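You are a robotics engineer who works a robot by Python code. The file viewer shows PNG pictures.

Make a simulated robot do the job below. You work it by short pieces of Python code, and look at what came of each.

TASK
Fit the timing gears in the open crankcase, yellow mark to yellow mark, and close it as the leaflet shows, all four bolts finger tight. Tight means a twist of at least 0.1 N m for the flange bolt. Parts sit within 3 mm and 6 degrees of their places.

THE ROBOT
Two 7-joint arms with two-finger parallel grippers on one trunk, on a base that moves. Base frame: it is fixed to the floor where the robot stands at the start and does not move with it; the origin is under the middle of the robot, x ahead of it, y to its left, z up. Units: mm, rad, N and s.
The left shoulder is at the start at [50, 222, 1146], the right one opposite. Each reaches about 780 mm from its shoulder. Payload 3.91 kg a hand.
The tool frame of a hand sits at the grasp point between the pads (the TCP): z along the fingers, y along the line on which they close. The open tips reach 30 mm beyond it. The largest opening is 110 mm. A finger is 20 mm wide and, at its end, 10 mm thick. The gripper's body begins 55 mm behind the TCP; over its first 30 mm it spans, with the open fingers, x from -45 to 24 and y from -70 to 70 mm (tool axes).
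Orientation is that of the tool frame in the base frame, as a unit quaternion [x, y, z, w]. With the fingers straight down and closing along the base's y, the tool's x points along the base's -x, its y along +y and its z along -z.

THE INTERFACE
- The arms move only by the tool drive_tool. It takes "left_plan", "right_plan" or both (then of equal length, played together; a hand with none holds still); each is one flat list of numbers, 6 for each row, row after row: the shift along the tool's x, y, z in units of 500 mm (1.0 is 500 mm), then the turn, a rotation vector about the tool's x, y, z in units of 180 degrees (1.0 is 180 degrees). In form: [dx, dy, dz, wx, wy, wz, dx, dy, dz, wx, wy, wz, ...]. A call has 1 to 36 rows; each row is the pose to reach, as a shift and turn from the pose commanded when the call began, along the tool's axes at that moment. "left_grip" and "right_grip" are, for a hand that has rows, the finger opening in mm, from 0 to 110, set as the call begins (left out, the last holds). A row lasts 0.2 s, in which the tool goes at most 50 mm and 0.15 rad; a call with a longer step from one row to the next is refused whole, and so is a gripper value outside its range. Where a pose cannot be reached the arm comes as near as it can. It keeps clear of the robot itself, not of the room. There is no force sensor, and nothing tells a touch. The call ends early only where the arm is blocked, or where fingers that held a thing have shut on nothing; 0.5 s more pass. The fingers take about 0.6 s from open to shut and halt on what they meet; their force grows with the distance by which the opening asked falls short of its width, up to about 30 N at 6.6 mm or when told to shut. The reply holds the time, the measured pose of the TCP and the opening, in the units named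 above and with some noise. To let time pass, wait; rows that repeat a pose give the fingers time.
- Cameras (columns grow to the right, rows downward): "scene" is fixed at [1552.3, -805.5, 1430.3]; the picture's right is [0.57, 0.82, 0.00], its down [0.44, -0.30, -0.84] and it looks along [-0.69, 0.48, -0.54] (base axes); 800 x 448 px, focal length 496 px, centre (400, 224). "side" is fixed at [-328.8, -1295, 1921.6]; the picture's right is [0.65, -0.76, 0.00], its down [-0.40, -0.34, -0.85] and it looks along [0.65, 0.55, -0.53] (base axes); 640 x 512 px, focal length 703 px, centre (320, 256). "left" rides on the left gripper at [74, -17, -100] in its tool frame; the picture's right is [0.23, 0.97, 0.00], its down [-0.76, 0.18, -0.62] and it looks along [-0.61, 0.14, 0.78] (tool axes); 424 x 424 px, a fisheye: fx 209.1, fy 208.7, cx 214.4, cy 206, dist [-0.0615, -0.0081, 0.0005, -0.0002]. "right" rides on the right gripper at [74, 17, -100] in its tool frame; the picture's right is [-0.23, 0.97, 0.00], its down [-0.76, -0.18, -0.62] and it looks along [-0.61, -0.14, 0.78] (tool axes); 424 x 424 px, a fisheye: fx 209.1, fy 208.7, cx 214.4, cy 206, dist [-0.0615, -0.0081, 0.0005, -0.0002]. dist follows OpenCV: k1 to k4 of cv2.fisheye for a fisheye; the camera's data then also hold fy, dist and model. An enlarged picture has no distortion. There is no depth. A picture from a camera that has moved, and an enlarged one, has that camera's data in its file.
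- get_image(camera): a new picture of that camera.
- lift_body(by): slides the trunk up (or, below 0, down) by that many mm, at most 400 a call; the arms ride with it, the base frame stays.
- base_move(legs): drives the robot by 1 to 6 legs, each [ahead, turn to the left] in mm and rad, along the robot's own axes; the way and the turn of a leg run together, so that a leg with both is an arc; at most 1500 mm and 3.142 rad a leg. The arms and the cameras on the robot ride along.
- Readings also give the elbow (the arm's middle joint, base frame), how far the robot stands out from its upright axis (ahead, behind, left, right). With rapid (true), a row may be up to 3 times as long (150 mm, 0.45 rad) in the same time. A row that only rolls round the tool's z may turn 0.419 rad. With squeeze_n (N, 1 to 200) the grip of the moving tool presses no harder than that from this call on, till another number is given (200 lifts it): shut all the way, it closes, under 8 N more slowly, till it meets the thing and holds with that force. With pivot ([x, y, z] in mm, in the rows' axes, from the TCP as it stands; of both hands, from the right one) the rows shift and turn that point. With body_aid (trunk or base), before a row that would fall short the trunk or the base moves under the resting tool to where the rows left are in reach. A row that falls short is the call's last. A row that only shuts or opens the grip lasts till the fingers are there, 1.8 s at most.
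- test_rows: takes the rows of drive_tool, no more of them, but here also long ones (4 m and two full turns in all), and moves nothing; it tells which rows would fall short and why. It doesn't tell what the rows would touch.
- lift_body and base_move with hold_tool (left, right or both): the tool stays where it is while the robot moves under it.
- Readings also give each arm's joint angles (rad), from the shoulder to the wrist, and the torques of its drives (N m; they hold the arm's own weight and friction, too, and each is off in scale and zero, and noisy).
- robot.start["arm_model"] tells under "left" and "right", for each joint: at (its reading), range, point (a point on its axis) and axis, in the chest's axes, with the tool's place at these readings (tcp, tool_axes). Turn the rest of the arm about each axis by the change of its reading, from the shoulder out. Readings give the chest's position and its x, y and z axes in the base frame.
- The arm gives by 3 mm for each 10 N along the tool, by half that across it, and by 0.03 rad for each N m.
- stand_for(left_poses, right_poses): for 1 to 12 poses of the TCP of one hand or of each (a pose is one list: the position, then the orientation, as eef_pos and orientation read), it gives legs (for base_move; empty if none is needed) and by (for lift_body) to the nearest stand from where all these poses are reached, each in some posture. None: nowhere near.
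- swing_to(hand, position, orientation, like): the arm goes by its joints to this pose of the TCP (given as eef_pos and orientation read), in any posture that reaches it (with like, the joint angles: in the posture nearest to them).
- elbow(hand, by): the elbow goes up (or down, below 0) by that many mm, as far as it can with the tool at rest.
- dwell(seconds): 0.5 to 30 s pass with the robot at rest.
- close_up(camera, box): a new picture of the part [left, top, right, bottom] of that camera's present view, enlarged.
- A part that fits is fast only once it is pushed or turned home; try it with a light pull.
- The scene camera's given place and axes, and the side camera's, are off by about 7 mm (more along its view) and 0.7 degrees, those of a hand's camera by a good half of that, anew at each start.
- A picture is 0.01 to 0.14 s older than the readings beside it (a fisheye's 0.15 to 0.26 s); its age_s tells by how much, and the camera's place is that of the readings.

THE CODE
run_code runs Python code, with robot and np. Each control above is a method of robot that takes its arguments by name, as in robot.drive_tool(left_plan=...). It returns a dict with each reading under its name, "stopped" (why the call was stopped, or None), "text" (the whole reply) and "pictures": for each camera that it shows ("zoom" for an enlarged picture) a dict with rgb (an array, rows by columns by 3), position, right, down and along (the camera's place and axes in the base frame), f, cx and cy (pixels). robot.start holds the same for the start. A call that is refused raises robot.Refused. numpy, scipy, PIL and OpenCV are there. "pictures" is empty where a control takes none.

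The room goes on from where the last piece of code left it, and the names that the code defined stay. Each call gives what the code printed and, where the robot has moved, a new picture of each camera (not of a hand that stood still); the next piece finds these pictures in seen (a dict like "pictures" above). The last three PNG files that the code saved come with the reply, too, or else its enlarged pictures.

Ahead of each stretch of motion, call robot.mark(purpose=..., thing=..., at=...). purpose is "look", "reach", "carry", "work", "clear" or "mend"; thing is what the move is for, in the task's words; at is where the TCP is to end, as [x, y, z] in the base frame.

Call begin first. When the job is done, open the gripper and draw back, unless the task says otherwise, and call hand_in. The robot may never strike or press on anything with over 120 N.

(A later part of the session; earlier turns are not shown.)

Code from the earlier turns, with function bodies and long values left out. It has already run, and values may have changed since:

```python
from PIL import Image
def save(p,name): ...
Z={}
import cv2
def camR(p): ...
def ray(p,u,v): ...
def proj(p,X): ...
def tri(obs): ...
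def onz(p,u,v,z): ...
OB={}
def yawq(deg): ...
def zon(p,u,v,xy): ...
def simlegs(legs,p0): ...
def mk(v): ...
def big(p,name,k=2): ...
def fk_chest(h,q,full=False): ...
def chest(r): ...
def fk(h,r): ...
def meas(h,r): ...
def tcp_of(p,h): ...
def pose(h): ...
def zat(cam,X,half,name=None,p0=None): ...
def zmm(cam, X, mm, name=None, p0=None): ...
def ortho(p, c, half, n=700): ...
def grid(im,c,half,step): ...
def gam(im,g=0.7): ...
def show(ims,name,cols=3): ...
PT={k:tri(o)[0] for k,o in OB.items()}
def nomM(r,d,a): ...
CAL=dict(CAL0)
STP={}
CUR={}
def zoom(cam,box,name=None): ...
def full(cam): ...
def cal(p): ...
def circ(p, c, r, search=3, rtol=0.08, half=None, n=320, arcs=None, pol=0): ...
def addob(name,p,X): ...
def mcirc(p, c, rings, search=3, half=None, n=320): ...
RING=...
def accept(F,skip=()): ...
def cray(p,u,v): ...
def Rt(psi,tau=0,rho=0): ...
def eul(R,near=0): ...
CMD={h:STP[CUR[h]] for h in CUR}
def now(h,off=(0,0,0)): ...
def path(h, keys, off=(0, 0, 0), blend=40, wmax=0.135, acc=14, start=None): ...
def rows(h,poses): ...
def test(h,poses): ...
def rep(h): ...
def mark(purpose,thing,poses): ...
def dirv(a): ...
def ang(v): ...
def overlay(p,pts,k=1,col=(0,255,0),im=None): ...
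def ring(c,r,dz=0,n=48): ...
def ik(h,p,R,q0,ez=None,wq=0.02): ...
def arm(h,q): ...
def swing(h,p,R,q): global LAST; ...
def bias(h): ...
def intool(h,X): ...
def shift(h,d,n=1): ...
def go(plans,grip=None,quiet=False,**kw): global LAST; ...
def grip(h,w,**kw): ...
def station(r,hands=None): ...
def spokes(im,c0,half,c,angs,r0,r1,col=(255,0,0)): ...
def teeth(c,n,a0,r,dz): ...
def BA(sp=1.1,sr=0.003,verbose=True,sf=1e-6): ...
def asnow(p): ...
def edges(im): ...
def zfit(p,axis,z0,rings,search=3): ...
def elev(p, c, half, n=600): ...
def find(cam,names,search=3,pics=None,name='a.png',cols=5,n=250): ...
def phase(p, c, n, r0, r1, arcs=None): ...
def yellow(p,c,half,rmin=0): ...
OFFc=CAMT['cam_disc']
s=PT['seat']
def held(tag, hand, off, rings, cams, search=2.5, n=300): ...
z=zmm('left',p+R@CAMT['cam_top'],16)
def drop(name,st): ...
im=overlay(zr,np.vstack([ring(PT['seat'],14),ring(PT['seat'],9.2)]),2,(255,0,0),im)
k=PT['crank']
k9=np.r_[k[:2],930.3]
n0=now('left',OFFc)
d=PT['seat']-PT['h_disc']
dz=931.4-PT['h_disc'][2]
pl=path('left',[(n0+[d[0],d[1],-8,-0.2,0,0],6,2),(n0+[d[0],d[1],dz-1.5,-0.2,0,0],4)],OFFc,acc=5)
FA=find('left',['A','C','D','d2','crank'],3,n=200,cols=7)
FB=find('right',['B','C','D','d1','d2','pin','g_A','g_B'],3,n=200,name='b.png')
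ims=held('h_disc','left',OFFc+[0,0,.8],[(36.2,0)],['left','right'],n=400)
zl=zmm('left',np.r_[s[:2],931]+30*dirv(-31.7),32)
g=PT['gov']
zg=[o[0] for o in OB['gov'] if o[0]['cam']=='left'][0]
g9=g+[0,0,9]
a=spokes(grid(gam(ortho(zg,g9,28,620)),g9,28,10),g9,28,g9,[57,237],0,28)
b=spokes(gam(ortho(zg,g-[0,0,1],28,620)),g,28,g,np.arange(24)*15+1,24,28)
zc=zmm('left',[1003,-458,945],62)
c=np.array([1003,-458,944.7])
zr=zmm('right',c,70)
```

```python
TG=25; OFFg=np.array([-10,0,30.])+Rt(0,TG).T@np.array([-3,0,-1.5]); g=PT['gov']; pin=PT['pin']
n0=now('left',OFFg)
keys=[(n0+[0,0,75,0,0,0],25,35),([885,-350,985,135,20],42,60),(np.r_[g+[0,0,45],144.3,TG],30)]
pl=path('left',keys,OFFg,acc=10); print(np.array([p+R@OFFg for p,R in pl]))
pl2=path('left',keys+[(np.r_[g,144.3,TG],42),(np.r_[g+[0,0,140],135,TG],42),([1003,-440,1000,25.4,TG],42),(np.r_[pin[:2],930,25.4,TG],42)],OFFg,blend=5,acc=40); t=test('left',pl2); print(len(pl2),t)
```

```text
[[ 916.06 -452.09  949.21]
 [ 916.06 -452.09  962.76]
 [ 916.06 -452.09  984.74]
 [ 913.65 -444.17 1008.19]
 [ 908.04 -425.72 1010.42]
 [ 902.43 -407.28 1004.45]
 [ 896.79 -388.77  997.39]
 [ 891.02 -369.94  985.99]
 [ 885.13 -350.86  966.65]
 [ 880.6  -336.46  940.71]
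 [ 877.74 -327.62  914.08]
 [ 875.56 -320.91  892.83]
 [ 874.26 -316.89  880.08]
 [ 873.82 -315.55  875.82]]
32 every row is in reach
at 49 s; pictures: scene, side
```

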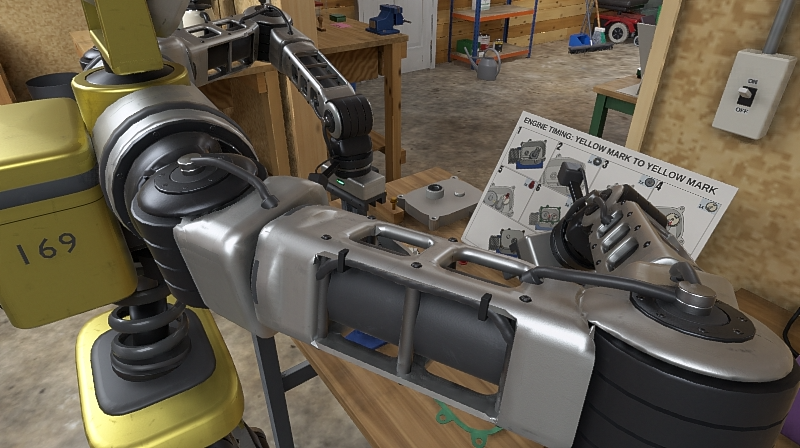

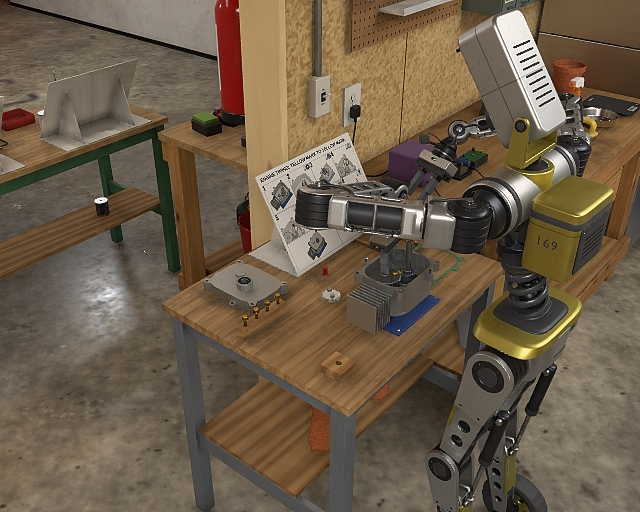

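```python
def boxpts(x,y,z,s=4):
    g=np.meshgrid(*[np.linspace(a,b,max(2,int(abs(b-a)/s)+1)) for a,b in(x,y,z)],indexing='ij'); m=np.zeros(g[0].shape,bool); m[[0,-1]]=1;m[:,[0,-1]]=1;m[:,:,[0,-1]]=1
    return np.stack([a[m] for a in g],1)
def handpts(h,w):
    P=[]
    for s in(-1,1): P+=[boxpts((-10,10),(s*w/2,s*(w/2+10)),(12,30),2.5),boxpts((-11,11),(s*w/2,s*(w/2+15)),(-55,12),3)]
    P+=[boxpts((-45,24),(-70,70),(-85,-55)),boxpts((-45,34),(-65,65),(-112,-78),6)]
    for z in range(-230,-110,10): P.append(ring([0,0,z],45 if z>-150 else 58,n=24))
    t,M=CAL[h]; P.append(t+boxpts((-20,20),(-20,20),(-36,3),5)@M.T)
    return np.vstack(P)
def sdcyl(P,c,r,top): a=np.hypot(P[:,0]-c[0],P[:,1]-c[1])-r; b=P[:,2]-top; return np.where((a>0)&(b>0),np.hypot(a,b),np.maximum(a,b))
def rr2(P,c,yaw,hx,hy,r):
    d=P[:,:2]-np.array(c)[:2]; u=np.abs(d@dirv(yaw)[:2])-hx+r; v=np.abs(d@dirv(yaw+90)[:2])-hy+r
    return np.hypot(np.maximum(u,0),np.maximum(v,0))+np.minimum(np.maximum(u,v),0)-r
def ext(a,b): return np.where((a>0)&(b>0),np.hypot(a,b),np.maximum(a,b))
CC=np.mean([PT[n] for n in 'ABCD'],0); CY=ang(PT['D']+PT['C']-PT['A']-PT['B']); print(CC,CY)
ENV={'wall':lambda P:ext(np.abs(rr2(P,CC,CY,88.5,65,42))-3.7,P[:,2]-945),'crank':lambda P:sdcyl(P,PT['crank'],9.6,1025),'hub':lambda P:sdcyl(P,PT['crank'],14.3,941),
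 'camshaft':lambda P:sdcyl(P,PT['seat'],7,977),'lugs':lambda P:np.min([sdcyl(P,PT[n],11,945) for n in('A','B','C','D','d1','d2')],0),'dowels':lambda P:np.min([sdcyl(P,PT[n],4,956) for n in('d1','d2')],0),
 'fins':lambda P:ext(rr2(P,[825,-490],CY,40,50,1),P[:,2]-930),'leaflet':lambda P:np.maximum(np.maximum((-178-P[:,1])*0.87+(P[:,2]-822)*0.495,880-P[:,0]),P[:,2]-1092),
 'cover':lambda P:np.minimum(ext(rr2(P,[749,-118],91.7,96,88,10),P[:,2]-848),sdcyl(P,PT['cov_boss'],21,869)),'bolts':lambda P:ext(rr2(P,[672,-256],1.8,70,10,5),P[:,2]-879),'red':lambda P:sdcyl(P,[951,-230],8.5,846),'table':lambda P:P[:,2]-820}
def clear(h,poses,w,extra=None,lim=25):
    H=handpts(h,w); H=H if extra is None else np.vstack([H,extra]); out={}
    for i,(p,R) in enumerate(poses):
        P=p+H@R.T
        for k,f in ENV.items():
            d=float(f(P).min())
            if d<out.get(k,(lim,))[0]: out[k]=(round(d,1),i)
    return out
keys=[(n0+[0,0,70,0,0,0],25,35),([882,-335,990,135,20],42,55),(np.r_[g+[0,0,45],144.3,TG],30)]
pl=path('left',keys,OFFg,acc=10); cl=clear('left',pl,52); print(cl); print(clear('left',pl2[-20:],46))
assert min(v[0] for v in cl.values())>6
robot.mark(purpose='clear',thing='camshaft timing gear',at=[float(v) for v in CMD['left'][0]+[0,0,70]])
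go({'left':shift('left',[0,0,1])},{'left':52},quiet=True)
pl=path('left',keys,OFFg,acc=10); mark('reach','governor gear',pl); go({'left':pl})
RING['gov']=[(4.1,0),(3.3,-.8),(21.1,0)]
F=find('left',['gov','red_top','B','d1','cov_h2'],3,n=250)
```

```text
[ 953.21 -468.73  944.62] 1.708170577240087
{'wall': (14.0, 0), 'crank': (12.0, 0), 'hub': (17.4, 0), 'camshaft': (17.9, 1)}
{'crank': (20.5, 19), 'wall': (9.1, 19), 'hub': (15.8, 19)}
left t 52.8 cmd [ 868.45 -311.69  908.74  144.3    25.     -0.  ] 
  meas-cmd [ 0.35  0.29 -0.54] [ 0.12 -0.02  0.19] fk-cmd [ 0.24  1.71 -1.14] [0.2  0.01 0.15] w 51.6 
  q [1.356, 0.625, -1.754, 1.309, -1.203, 1.206, -1.606] tq [11.43, -0.05, 4.26, 1.54, 0.26, 0.04, -0.22] elbow [634.8, -476.6, 1176.7] chest [1004.5, -784.0, 1235.7]
gov [ 873.7  -315.27  830.82] d [-0.12  0.28] dr 0.00
red_top [ 949.79 -230.38  845.48] d [-1.16  0.16] dr -0.02
B [ 867.19 -407.02  944.61] d [1.32 1.76] dr -0.13
d1 [ 923.33 -388.78  955.45] d [0.4 2.4] dr -0.05
cov_h2 [ 813.45 -202.21  847.76] d [-0.72  0.  ] dr -0.10
at 53 s; pictures: scene, left, side, a.png
```

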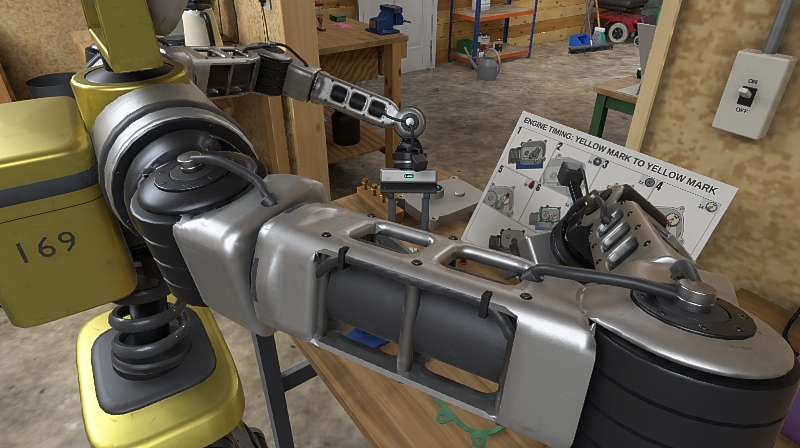

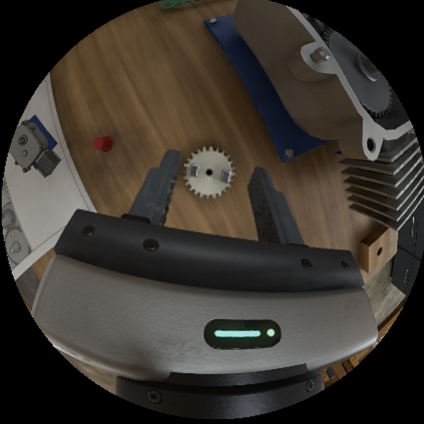

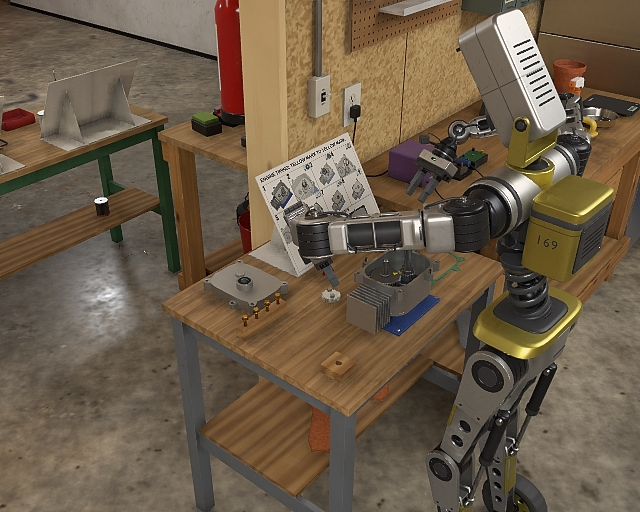

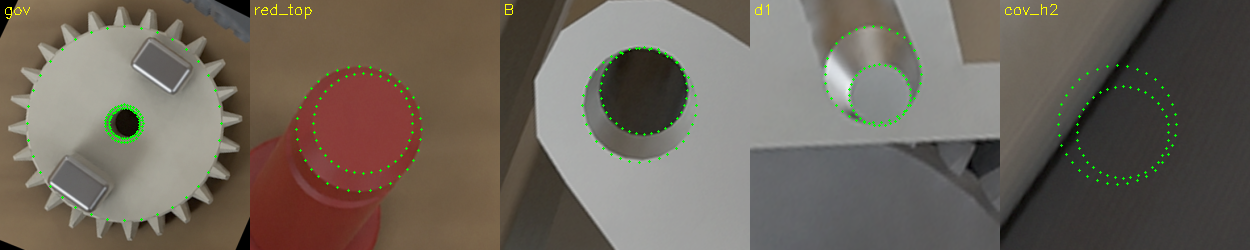

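```python
accept(F,skip=['cov_h2'])
for o in list(OB['gov'])[:-1]:
    c,dr,_=mcirc(o[0],PT['gov'],RING['gov'],1.5); addob('gov',o[0],c)
BA(verbose=False); g=PT['gov']; b=bias('left'); print(g,b,eul(STP[CUR['left']][1],144))
assert np.abs(b).max()<3
pl=path('left',[(np.r_[g-b,144.2,TG],16)],OFFg,acc=8); print(clear('left',pl,52)); mark('reach','governor gear',pl); go({'left':pl})
F=find('left',['gov','red_top'],3,n=350)
p,R=STP[CUR['left']]; print(intool('left',F['gov'][1]),OFFg)
def tips(h,w): 
    p,R=STP[CUR[h]]; return np.array([p+R@[x,s*(w/2+.8),30] for s in(-1,1) for x in np.linspace(-10,10,11)])
zs=zmm('side',g+[0,0,8],36); Image.fromarray(overlay(zs,tips('left',51.6),1.5)).save('b.png')
```

```text
cost 44.9 n 193 f% [-0.  0. -0. -0.] AD 171.01 AB 125.04 worst [(('tool', 'scene', ('left', -1)), 1.28), (('tool', 'side', ('right', 4)), 1.15), (('g_A', 'side', None), 0.9), (('tool', 'scene', ('left', -1)), 0.81), (('tool', 'scene', ('right', -1)), 0.64)]
[ 873.77 -315.61  831.57] [ 0.17 -0.13  0.57] [144.2   25.06   0.26]
{'table': (12.5, 4)}
left t 54.0 cmd [ 868.23 -311.6   863.92  144.2    25.     -0.  ] 
  meas-cmd [-0.53  1.7  -1.32] [ 0.12 -0.02  0.29] fk-cmd [ 0.93  2.49 -0.95] [ 0.21 -0.06  0.23] w 51.6 
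  q [1.267, 0.572, -1.758, 1.201, -1.218, 1.154, -1.677] tq [11.54, 0.47, 4.35, 1.77, 0.12, -0.07, -0.14] elbow [647.9, -477.6, 1154.0] chest [1004.5, -784.0, 1235.7]
gov [ 874.13 -315.37  831.57] d [0.36 0.24] dr 0.00
red_top [ 951.11 -230.94  845.31] d [ 0.2  -0.44] dr 0.00
[-5.46  0.78 31.68] [-7.92  0.   32.63]
at 54 s; pictures: scene, left, side, a.png, b.png
```

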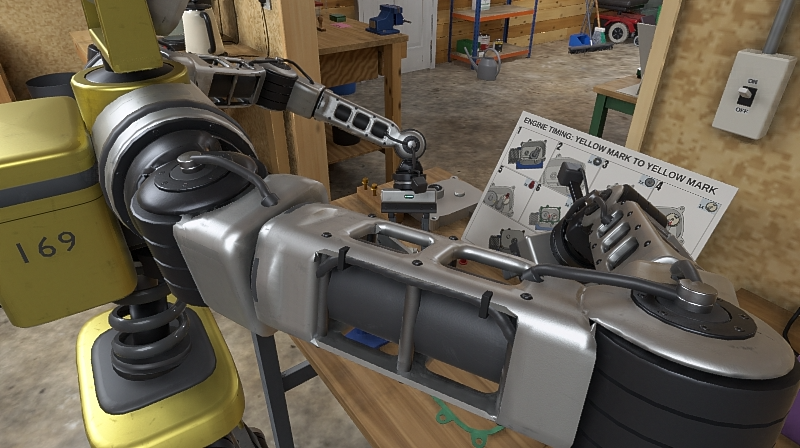

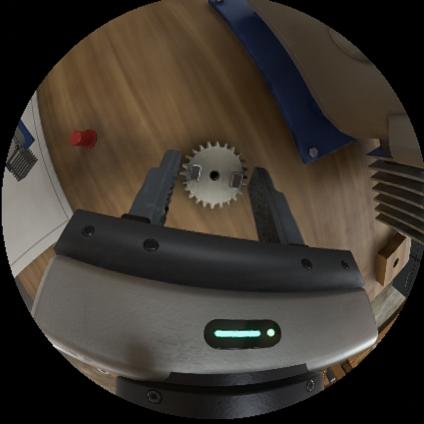

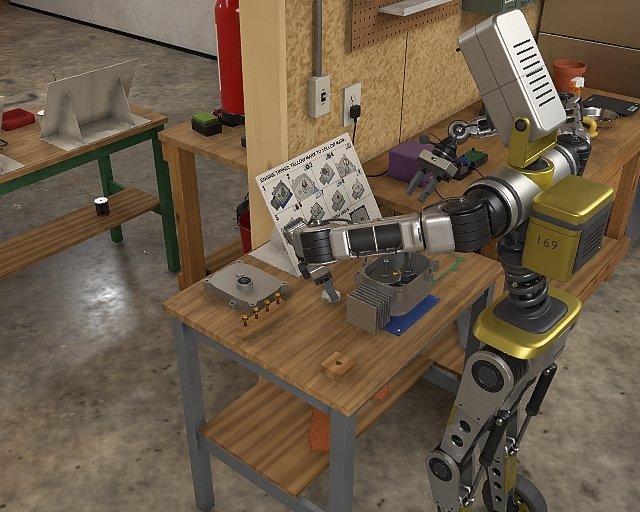

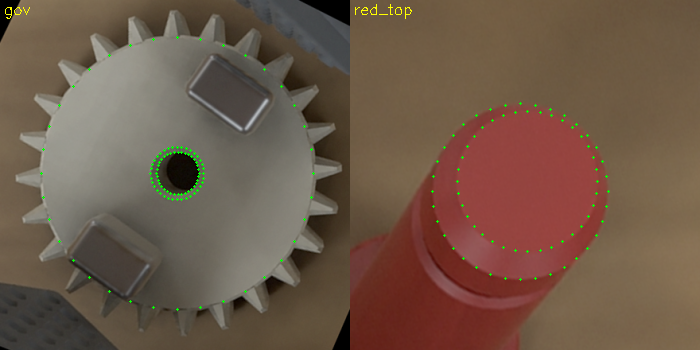

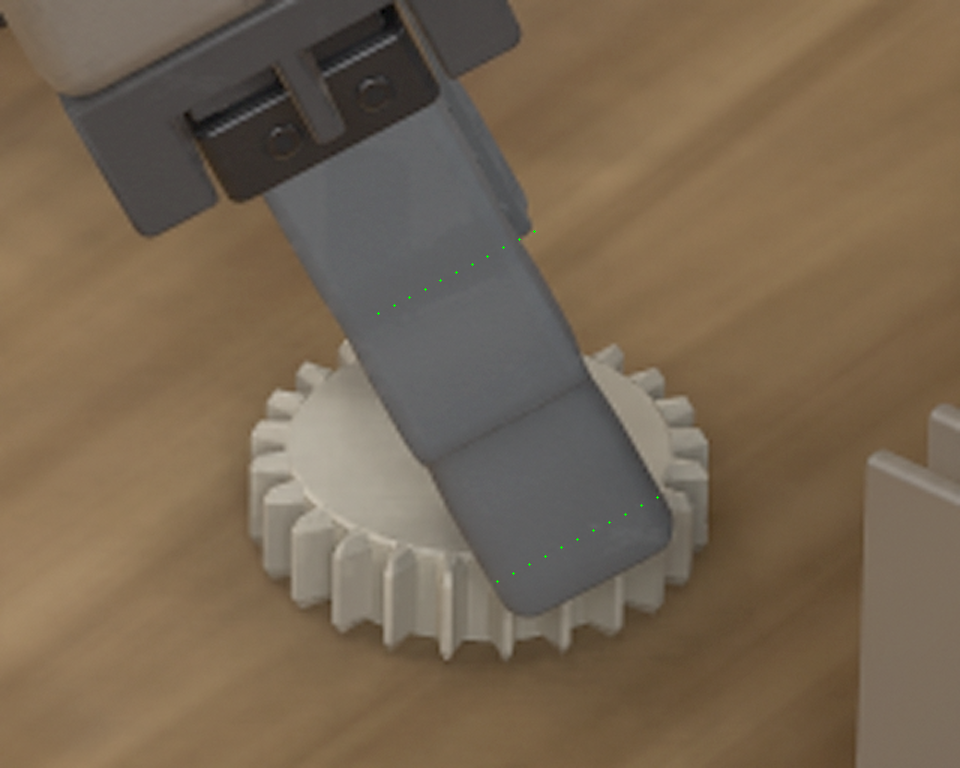

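```python
accept(F)
d=-1.5*dirv(144.2)+0.7*dirv(234.2)+[0,0,1.0]
go({'left':shift('left',d)},quiet=True)
grip('left',0)
F=find('left',['gov','red_top'],3,n=450)
print(intool('left',F['gov'][1]))
zs=zmm('side',g+[0,0,8],36); Image.fromarray(overlay(zs,np.vstack([tips('left',38),ring(g,21.1)]),1.5)).save('b.png')
G=find('right',['gov','red_top','d1','B','C','g_A','g_B'],3,name='c.png',cols=4)
```

```text
left t 55.6 cmd [ 869.04 -313.05  864.92  144.2    25.     -0.  ] 
  meas-cmd [-0.64  0.65 -2.02] [ 0.12 -0.02  0.29] fk-cmd [ 0.39  2.43 -1.03] [ 0.32 -0.05  0.23] w 36.8 
  q [1.269, 0.578, -1.759, 1.215, -1.222, 1.15, -1.669] tq [11.69, 0.75, 3.81, 1.76, 0.19, 0.03, -0.23] elbow [642.1, -478.2, 1153.9] chest [1004.5, -784.0, 1235.7]
gov [ 873.85 -316.13  831.57] d [ 0.08 -0.52] dr 0.00
red_top [ 950.79 -231.78  845.31] d [-0.12 -1.28] dr 0.02
[-7.23 -0.07 31.19]
gov [ 874.17 -316.37  831.57] d [ 0.4  -0.76] dr -0.05
red_top [ 951.27 -231.46  845.31] d [ 0.36 -0.96] dr 0.05
d1 [ 923.11 -392.15  955.37] d [ 0.16 -1.  ] dr 0.02
B [ 866.07 -409.73  944.54] d [ 0.2  -0.96] dr -0.22
C [1037.14 -404.64  944.54] d [ 0.32 -0.96] dr -0.05
g_A [1104.67 -485.84  824.1 ] d [ 0.2  -1.08] dr -0.15
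g_B [1101.81 -361.    832.22] d [ 0.28 -1.04] dr -0.10
at 56 s; pictures: scene, left, side, a.png, b.png, c.png
```

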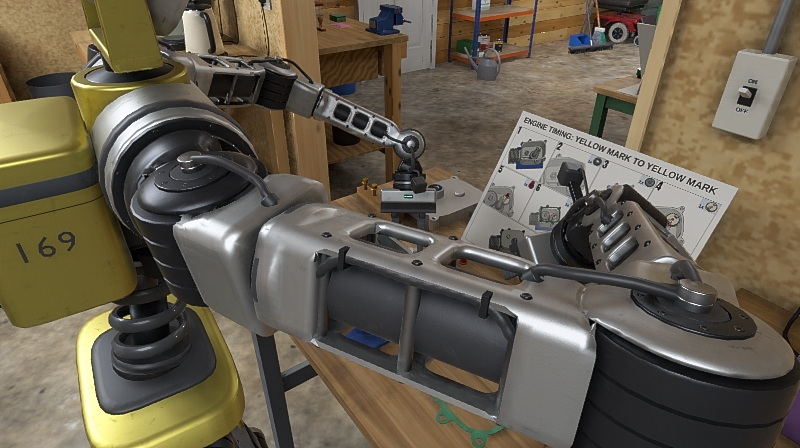

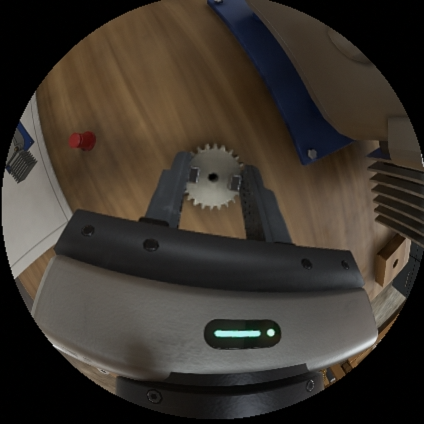

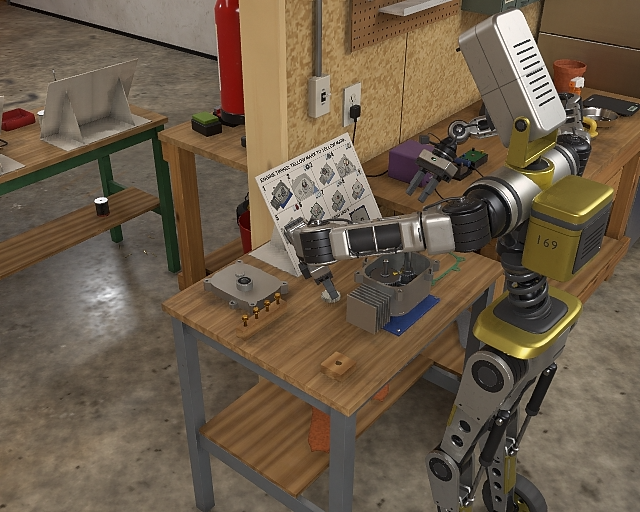

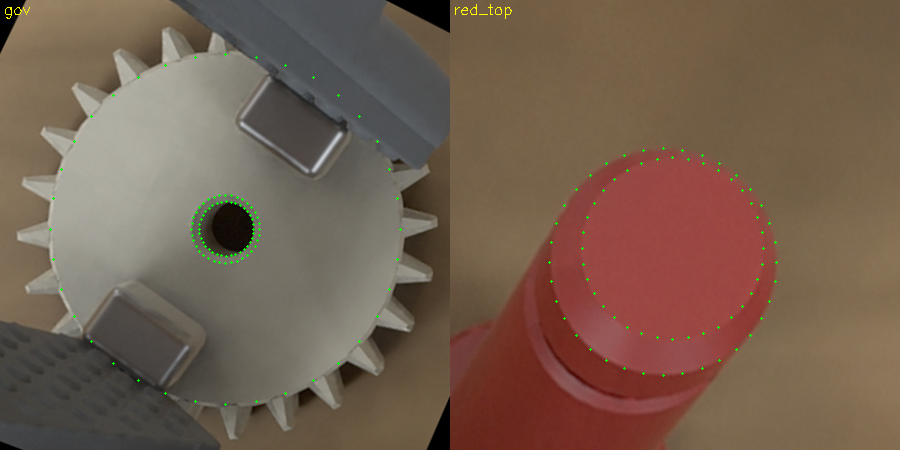

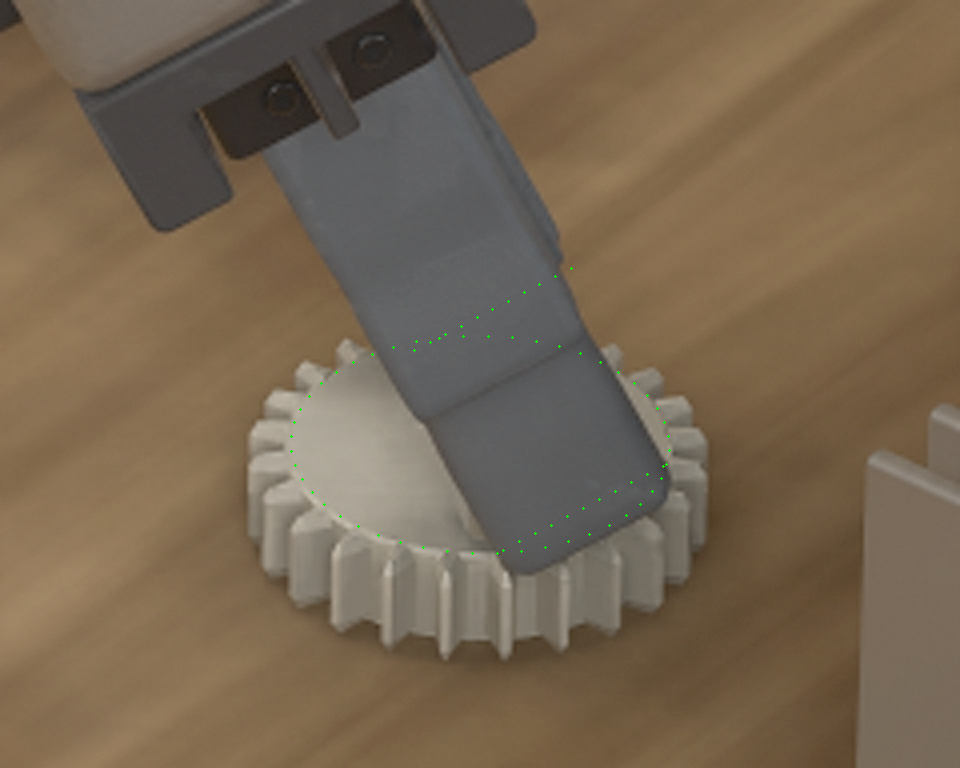

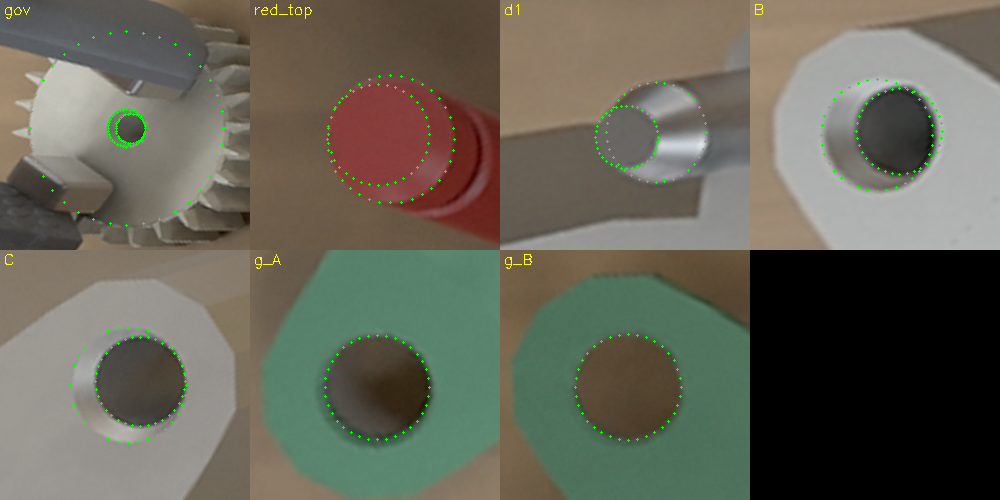

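```python
Z['gov_held0']=F['gov'][0]; OFFg=intool('left',F['gov'][1]); n0=now('left',OFFg); pin=PT['pin']
p,R=CMD['left']; gp=np.vstack([(ring(n0[:3],26,dz)-p)@R for dz in(0,-11.5)])
pl=path('left',[(n0+[4,4,165,-12,0,0],36,60),([990,-410,1005,42,TG],42,50),([pin[0]+1,pin[1]+1,992,25.4,TG],25,14),([pin[0],pin[1],969,25.4,TG],12)],OFFg,acc=10)
t=test('left',pl); cl=clear('left',pl,37,gp); print(len(pl),t,cl)
assert 'every' in t and min(v[0] for k_,v in cl.items() if k_!='table')>6
mark('carry','governor gear',pl); go({'left':pl})
FA=find('left',['A','B','D','d1','d2','crank','pin'],3,n=180,cols=7)
FB=find('right',['B','C','D','d1','d2','pin','g_A','g_B'],3,n=200,name='b.png',cols=4)
p,R=STP[CUR['left']]; X=p+R@OFFg
zl=zmm('left',X,45); zr=zmm('right',X-[0,0,15],36); show([cv2.resize(gam(z['rgb']),None,fx=1.5,fy=1.5,interpolation=cv2.INTER_CUBIC) for z in(zl,zr)],'d.png')
```

```text
22 every row is in reach {'table': (7.0, 0), 'crank': (8.8, 21), 'wall': (15.2, 21), 'hub': (17.0, 21)}
left t 60.4 cmd [1009.1  -455.88 1000.32   25.4    25.     -0.  ] 
  meas-cmd [-0.2  -0.62 -1.22] [ 0.2  -0.08  0.48] fk-cmd [ 1.82  0.03 -1.25] [0.18 0.   0.33] w 36.8 
  q [1.564, 0.044, -1.778, 1.62, -1.388, 1.751, -2.655] tq [10.38, -0.25, 4.82, 0.77, 0.02, 0.43, -0.24] elbow [801.5, -431.8, 1229.6] chest [1005.5, -785.2, 1237.0]
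A [ 869.92 -533.71  944.55] d [0.32 0.04] dr -0.13
B [ 865.87 -409.73  944.54] d [ 0.   -0.96] dr -0.10
D [1039.61 -528.55  944.54] d [-0.92  0.12] dr -0.07
d1 [ 922.39 -391.99  955.37] d [-0.56 -0.84] dr -0.02
d2 [ 982.89 -546.06  955.36] d [-0.56  0.2 ] dr -0.02
crank [ 968.54 -487.76 1024.48] d [-0.76 -0.24] dr -0.02
pin [1003.74 -455.71  949.51] d [0.6  3.08] dr -0.07
B [ 865.31 -409.77  944.54] d [-0.56 -1.  ] dr -0.20
C [1036.7  -404.76  944.54] d [-0.12 -1.08] dr -0.05
D [1040.29 -529.91  944.54] d [-0.24 -1.24] dr -0.15
d1 [ 922.43 -392.23  955.37] d [-0.52 -1.08] dr 0.05
d2 [ 983.17 -547.54  955.36] d [-0.28 -1.28] dr 0.10
pin [1000.74 -456.07  949.51] d [-2.4   2.72] dr -0.27
g_A [1104.39 -485.84  824.1 ] d [-0.08 -1.08] dr -0.17
g_B [1101.53 -360.92  832.22] d [ 0.   -0.96] dr -0.10
at 60 s; pictures: scene, left, side, a.png, b.png, d.png
```

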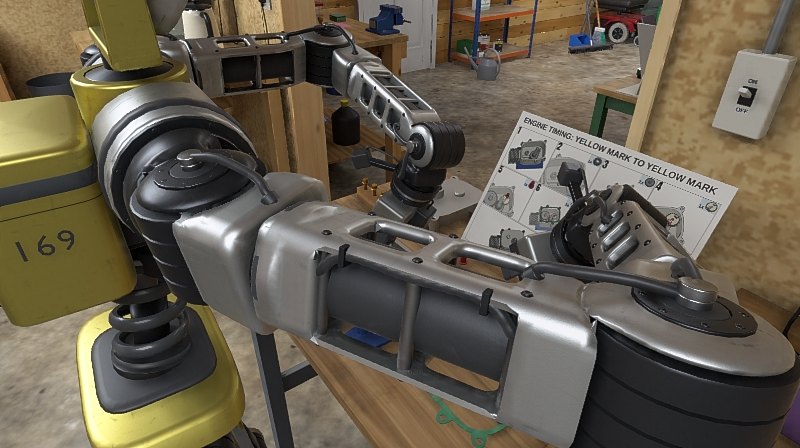

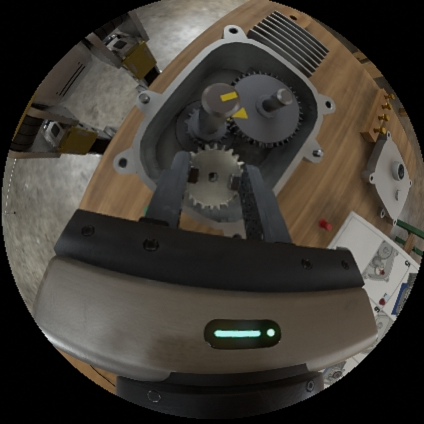

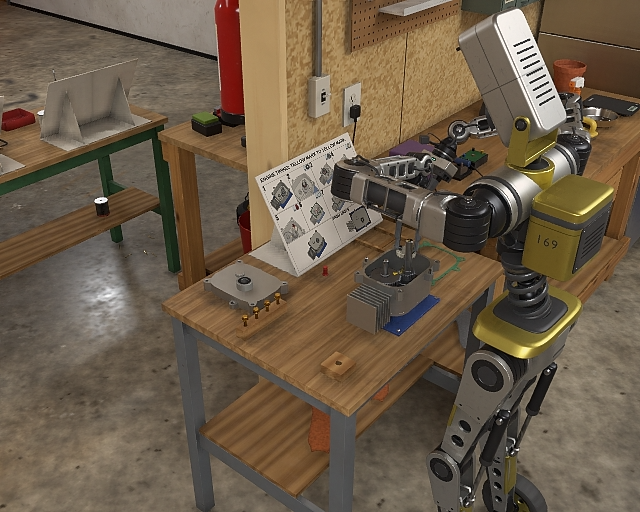

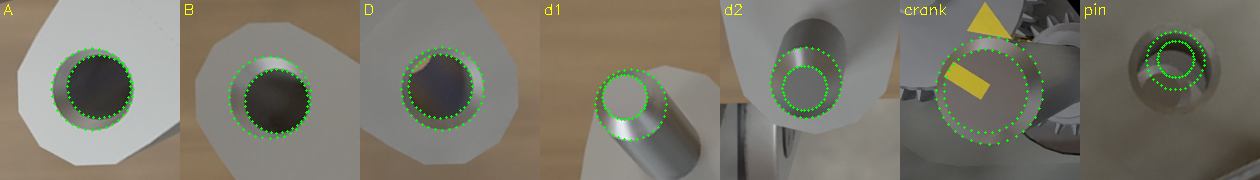

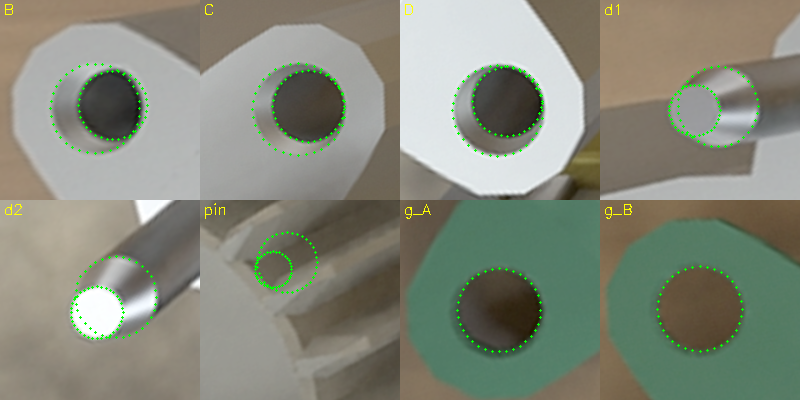

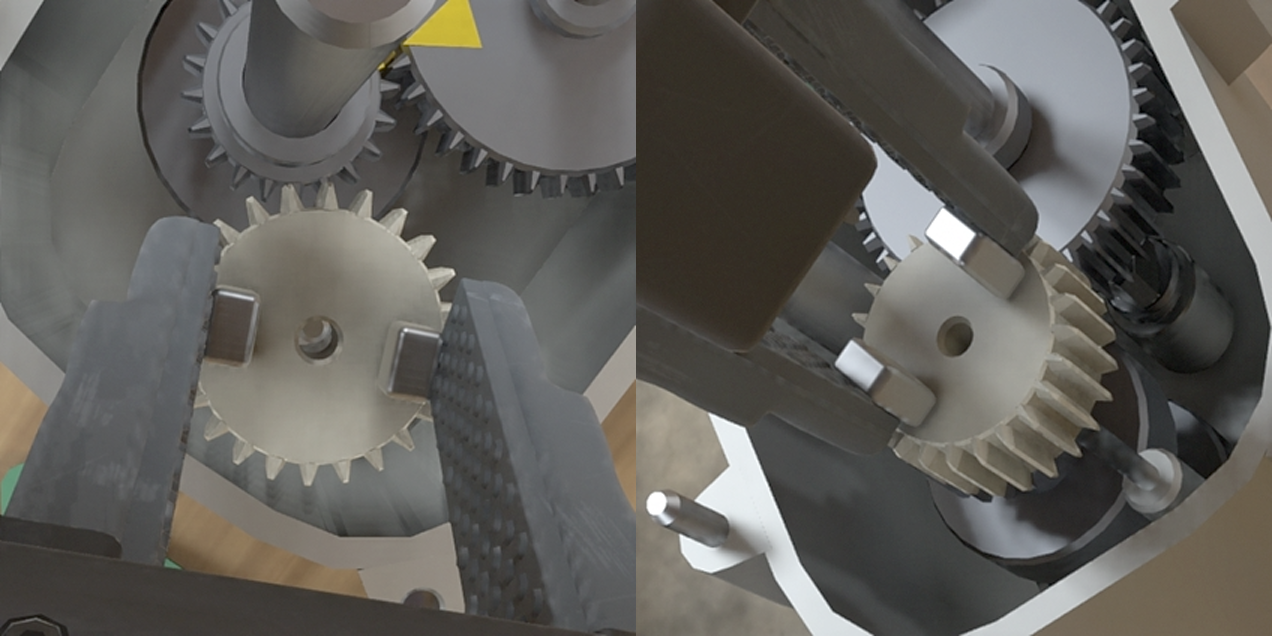

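```python
accept(FA,skip=['pin']);accept(FB,skip=['pin']); BA(verbose=False)
ims=held('h_gov','left',OFFg,RING['gov'],['left','right'],n=400); show(ims,'c.png'); BA(verbose=False)
c=PT['h_gov']; print('gov',c,'pin',PT['pin'],PT['pin_sh'],'in tool',intool('left',c),OFFg,eul(STP[CUR['left']][1],25))
z=OB['h_gov'][0][0]; c1=c-[0,0,1.2]; k9=np.r_[PT['crank'][:2],930.3]; zk=zmm('left',k9,30); print(ang(PT['pin']-PT['crank']))
a=spokes(gam(ortho(z,c1,30,620)),c1,30,c1,220.4+7.5+15*np.arange(24),25,30); b=spokes(gam(ortho(zk,k9,26,620)),k9,26,k9,40.4+18*np.arange(20),21,26)
show([a,b],'a.png')
zp=zmm('left',c,10); Image.fromarray(overlay(zp,np.vstack([ring(PT['pin'],1.9),ring(PT['pin'],3,-1.1)]),1.5)).save('b.png')
```

```text
cost 47.3 n 208 f% [-0.  0. -0. -0.] AD 171.00 AB 125.04 worst [(('tool', 'scene', ('left', -1)), 1.35), (('tool', 'side', ('right', 4)), 1.17), (('g_A', 'side', None), 0.9), (('tool', 'scene', ('left', -1)), 0.83), (('tool', 'scene', ('right', -1)), 0.69)]
h_gov left [1003.86 -459.19  968.47] dr 0.00
h_gov right [1004.5  -458.87  968.47] dr -0.07
cost 47.3 n 210 f% [-0.  0. -0. -0.] AD 171.00 AB 125.04 worst [(('tool', 'scene', ('left', -1)), 1.36), (('tool', 'side', ('right', 4)), 1.17), (('g_A', 'side', None), 0.9), (('tool', 'scene', ('left', -1)), 0.83), (('tool', 'scene', ('right', -1)), 0.69)]
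gov [1003.89 -459.15  968.  ] pin [1003.08 -458.87  949.44] [1003.09 -458.87  919.14] in tool [-7.51  0.01 31.57] [-7.23 -0.07 31.19] [25.77 24.98 -0.17]
40.29988582810004
at 60 s; pictures: c.png, a.png, b.png
```

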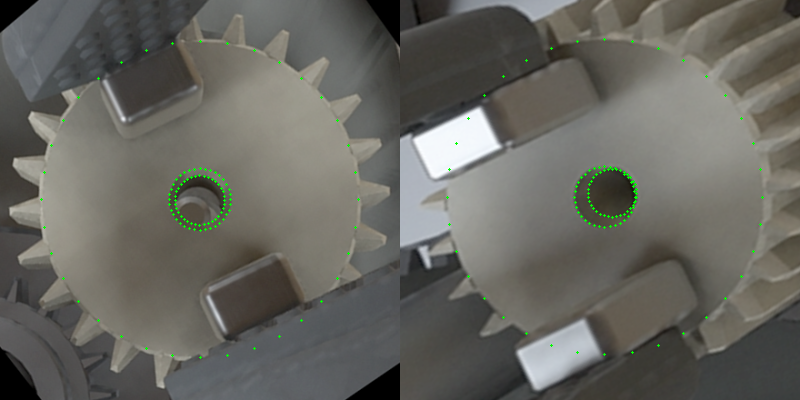

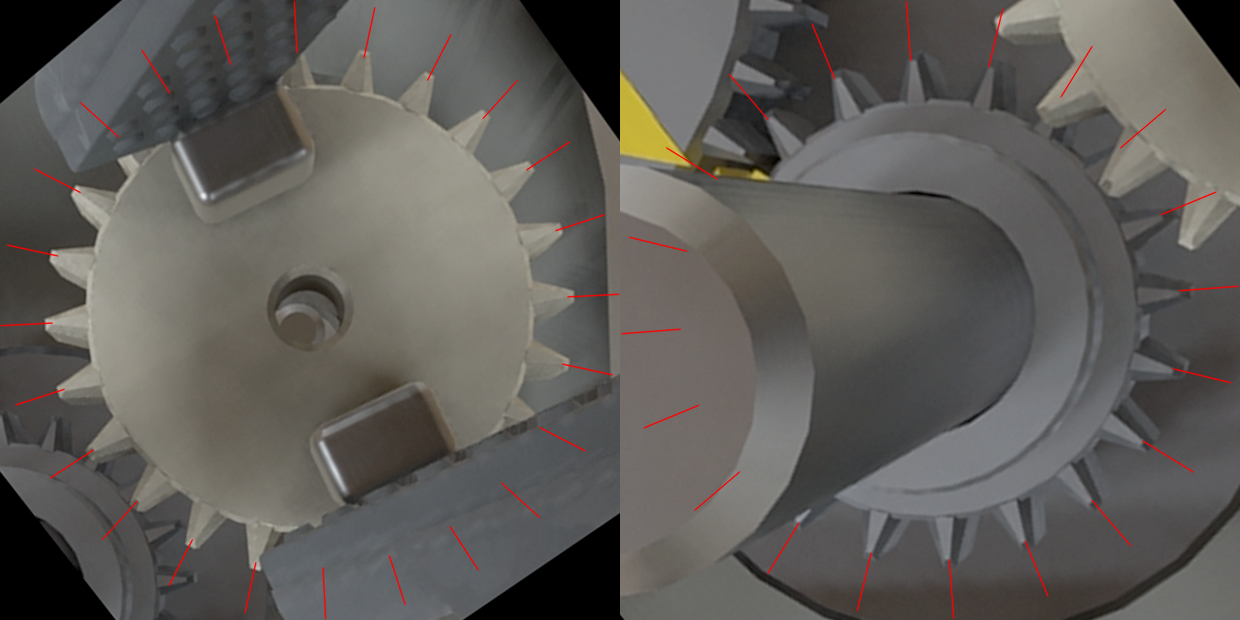

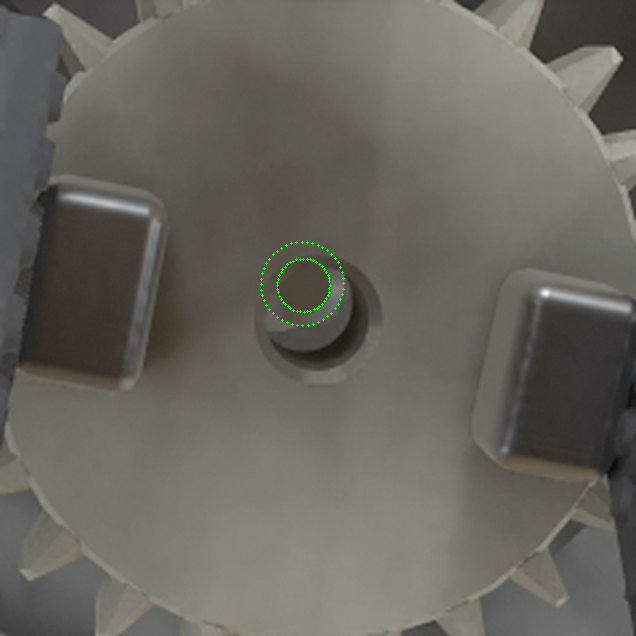

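```python
n0=now('left',OFFg); d=PT['pin']-PT['h_gov']; dz=930.8-PT['h_gov'][2]
pl=path('left',[(n0+[d[0],d[1],-3,-0.3,0,0],4,1),(n0+[d[0],d[1],dz-1.5,-0.3,0,0],4.5)],OFFg,acc=5)
mark('carry','governor gear',pl); go({'left':pl})
FA=find('left',['A','B','D','d1','d2','crank'],3,n=180,cols=7)
FB=find('right',['B','C','D','d1','d2','g_A','g_B'],3,n=180,name='b.png',cols=7)
p,R=STP[CUR['left']]; X=p+R@OFFg; print(X)
zl=zmm('left',X,45); zr=zmm('right',X-[0,0,5],36); show([cv2.resize(gam(z['rgb']),None,fx=1.5,fy=1.5,interpolation=cv2.INTER_CUBIC) for z in(zl,zr)],'d.png')
```

```text
left t 62.6 cmd [1008.31 -455.63  961.63   25.1    25.     -0.  ] 
  meas-cmd [-0.71 -1.17  2.67] [-0.16 -0.07  0.25] fk-cmd [ 0.49 -0.5   2.12] [-0.2   0.04  0.1 ] w 36.8 
  q [1.499, 0.031, -1.831, 1.583, -1.449, 1.702, -2.683] tq [8.66, -0.09, 3.1, 0.32, -1.16, -0.12, -0.27] elbow [802.6, -432.8, 1210.8] chest [1004.2, -785.8, 1237.7]
A [ 867.74 -535.2   944.47] d [-1.8 -1.4] dr -0.05
B [ 864.32 -409.57  944.45] d [-1.48 -0.76] dr -0.05
D [1039.62 -530.09  944.47] d [-0.84 -1.32] dr -0.02
d1 [ 921.62 -391.97  955.3 ] d [-1.28 -0.76] dr 0.00
d2 [ 982.31 -547.81  955.29] d [-1.08 -1.48] dr 0.02
crank [ 967.94 -488.55 1024.44] d [-1.28 -0.96] dr 0.17
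B [ 864.28 -410.33  944.45] d [-1.52 -1.52] dr -0.22
C [1035.75 -405.21  944.46] d [-1.04 -1.44] dr -0.05
D [1039.66 -530.89  944.47] d [-0.8  -2.12] dr -0.13
d1 [ 921.34 -392.73  955.3 ] d [-1.56 -1.52] dr 0.07
d2 [ 986.51 -543.41  955.29] d [3.12 2.92] dr 0.10
g_A [1104.39 -486.27  824.03] d [-0.04 -1.4 ] dr -0.15
g_B [1101.28 -360.93  832.14] d [-0.24 -0.88] dr -0.05
[1001.68 -459.79  932.98]
at 63 s; pictures: scene, left, side, a.png, b.png, d.png
```

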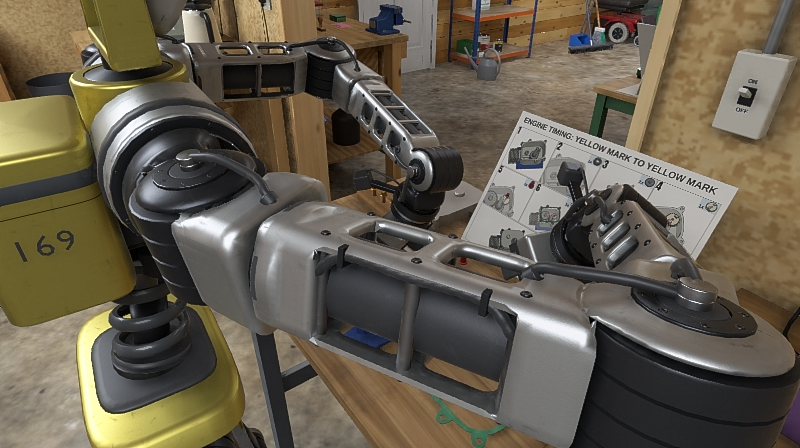

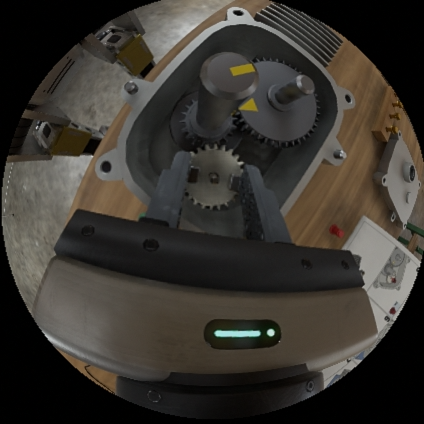

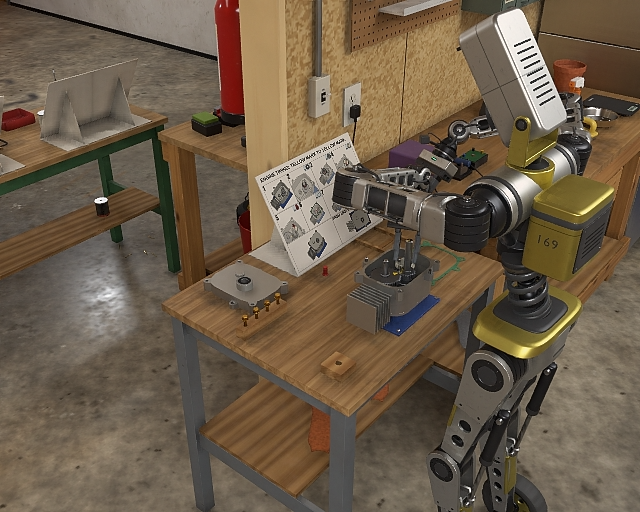

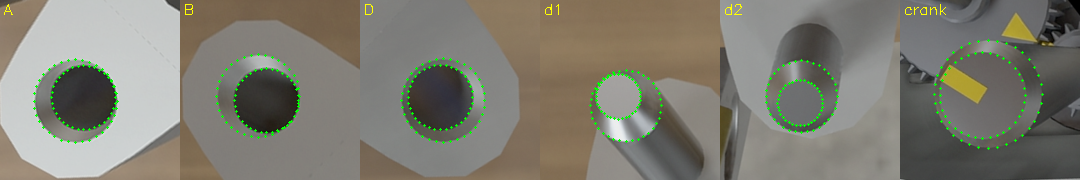

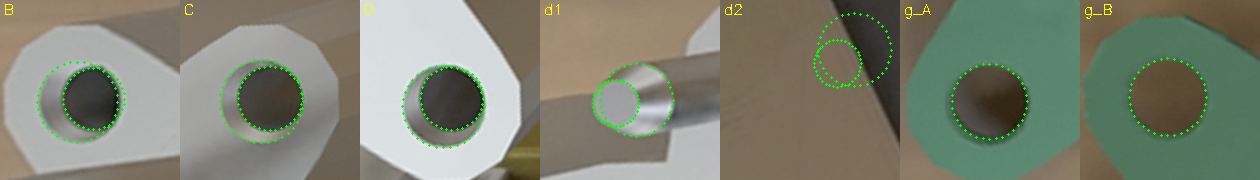

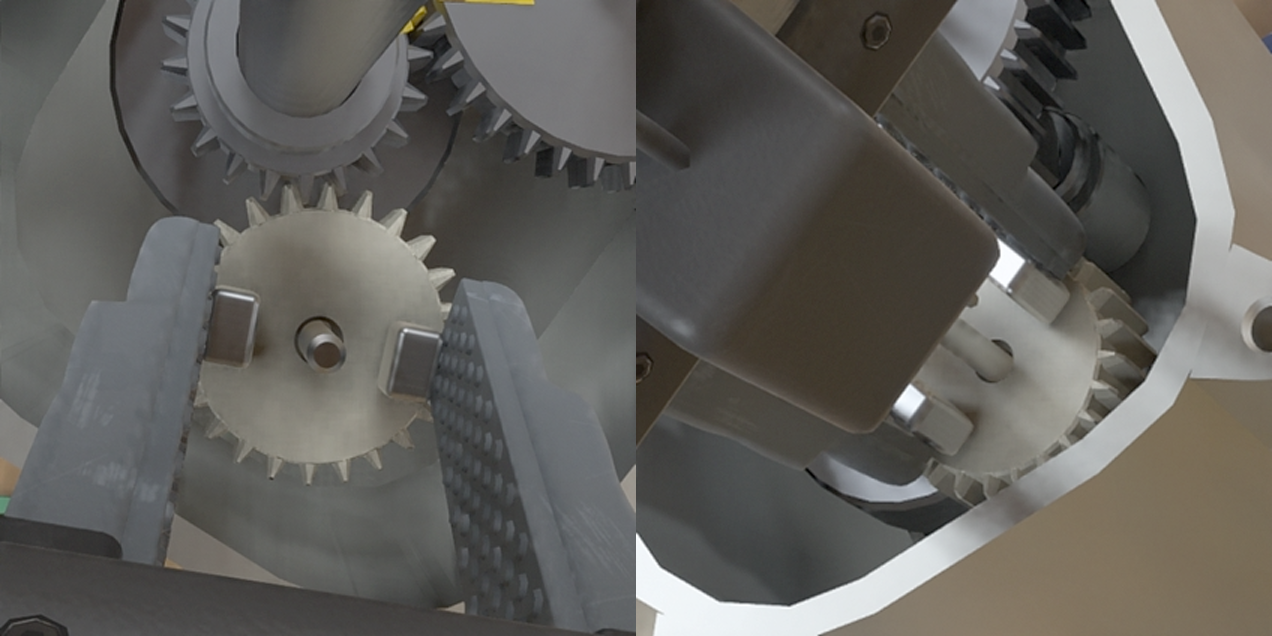

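```python
accept(FA);accept(FB,skip=['d2']); BA(verbose=False)
ims=held('h_gov','left',OFFg+[-.3,0,.4],[(4.1,0,[(-90,90)]),(21.1,0,[(-60,90)])],['left','right'],n=400); show(ims,'c.png'); BA(verbose=False)
print(PT['h_gov'],PT['pin_sh'],PT['gov'],PT['g_D'],PT['red_top'],PT['cg_top'],bias('left'))
```

```text
cost 49.9 n 222 f% [-0.  0. -0. -0.] AD 171.01 AB 125.06 worst [(('tool', 'scene', ('left', -1)), 1.34), (('tool', 'side', ('right', 4)), 1.19), (('g_A', 'side', None), 0.9), (('tool', 'scene', ('left', -1)), 0.81), (('tool', 'scene', ('right', -1)), 0.66)]
h_gov left [1002.6  -458.76  932.  ] dr 0.10
h_gov right [1002.72 -458.8   932.  ] dr -0.05
cost 49.9 n 222 f% [-0.  0. -0. -0.] AD 171.01 AB 125.07 worst [(('tool', 'scene', ('left', -1)), 1.34), (('tool', 'side', ('right', 4)), 1.19), (('g_A', 'side', None), 0.9), (('tool', 'scene', ('left', -1)), 0.81), (('tool', 'scene', ('right', -1)), 0.66)]
[1002.62 -458.79  931.95] [1003.01 -458.97  919.21] [ 873.66 -315.7   831.52] [1275.23 -480.83  821.32] [ 950.88 -230.63  845.29] [1056.36 -266.27  840.52] [ 0.21 -0.27  2.2 ]
at 63 s; pictures: c.png
```

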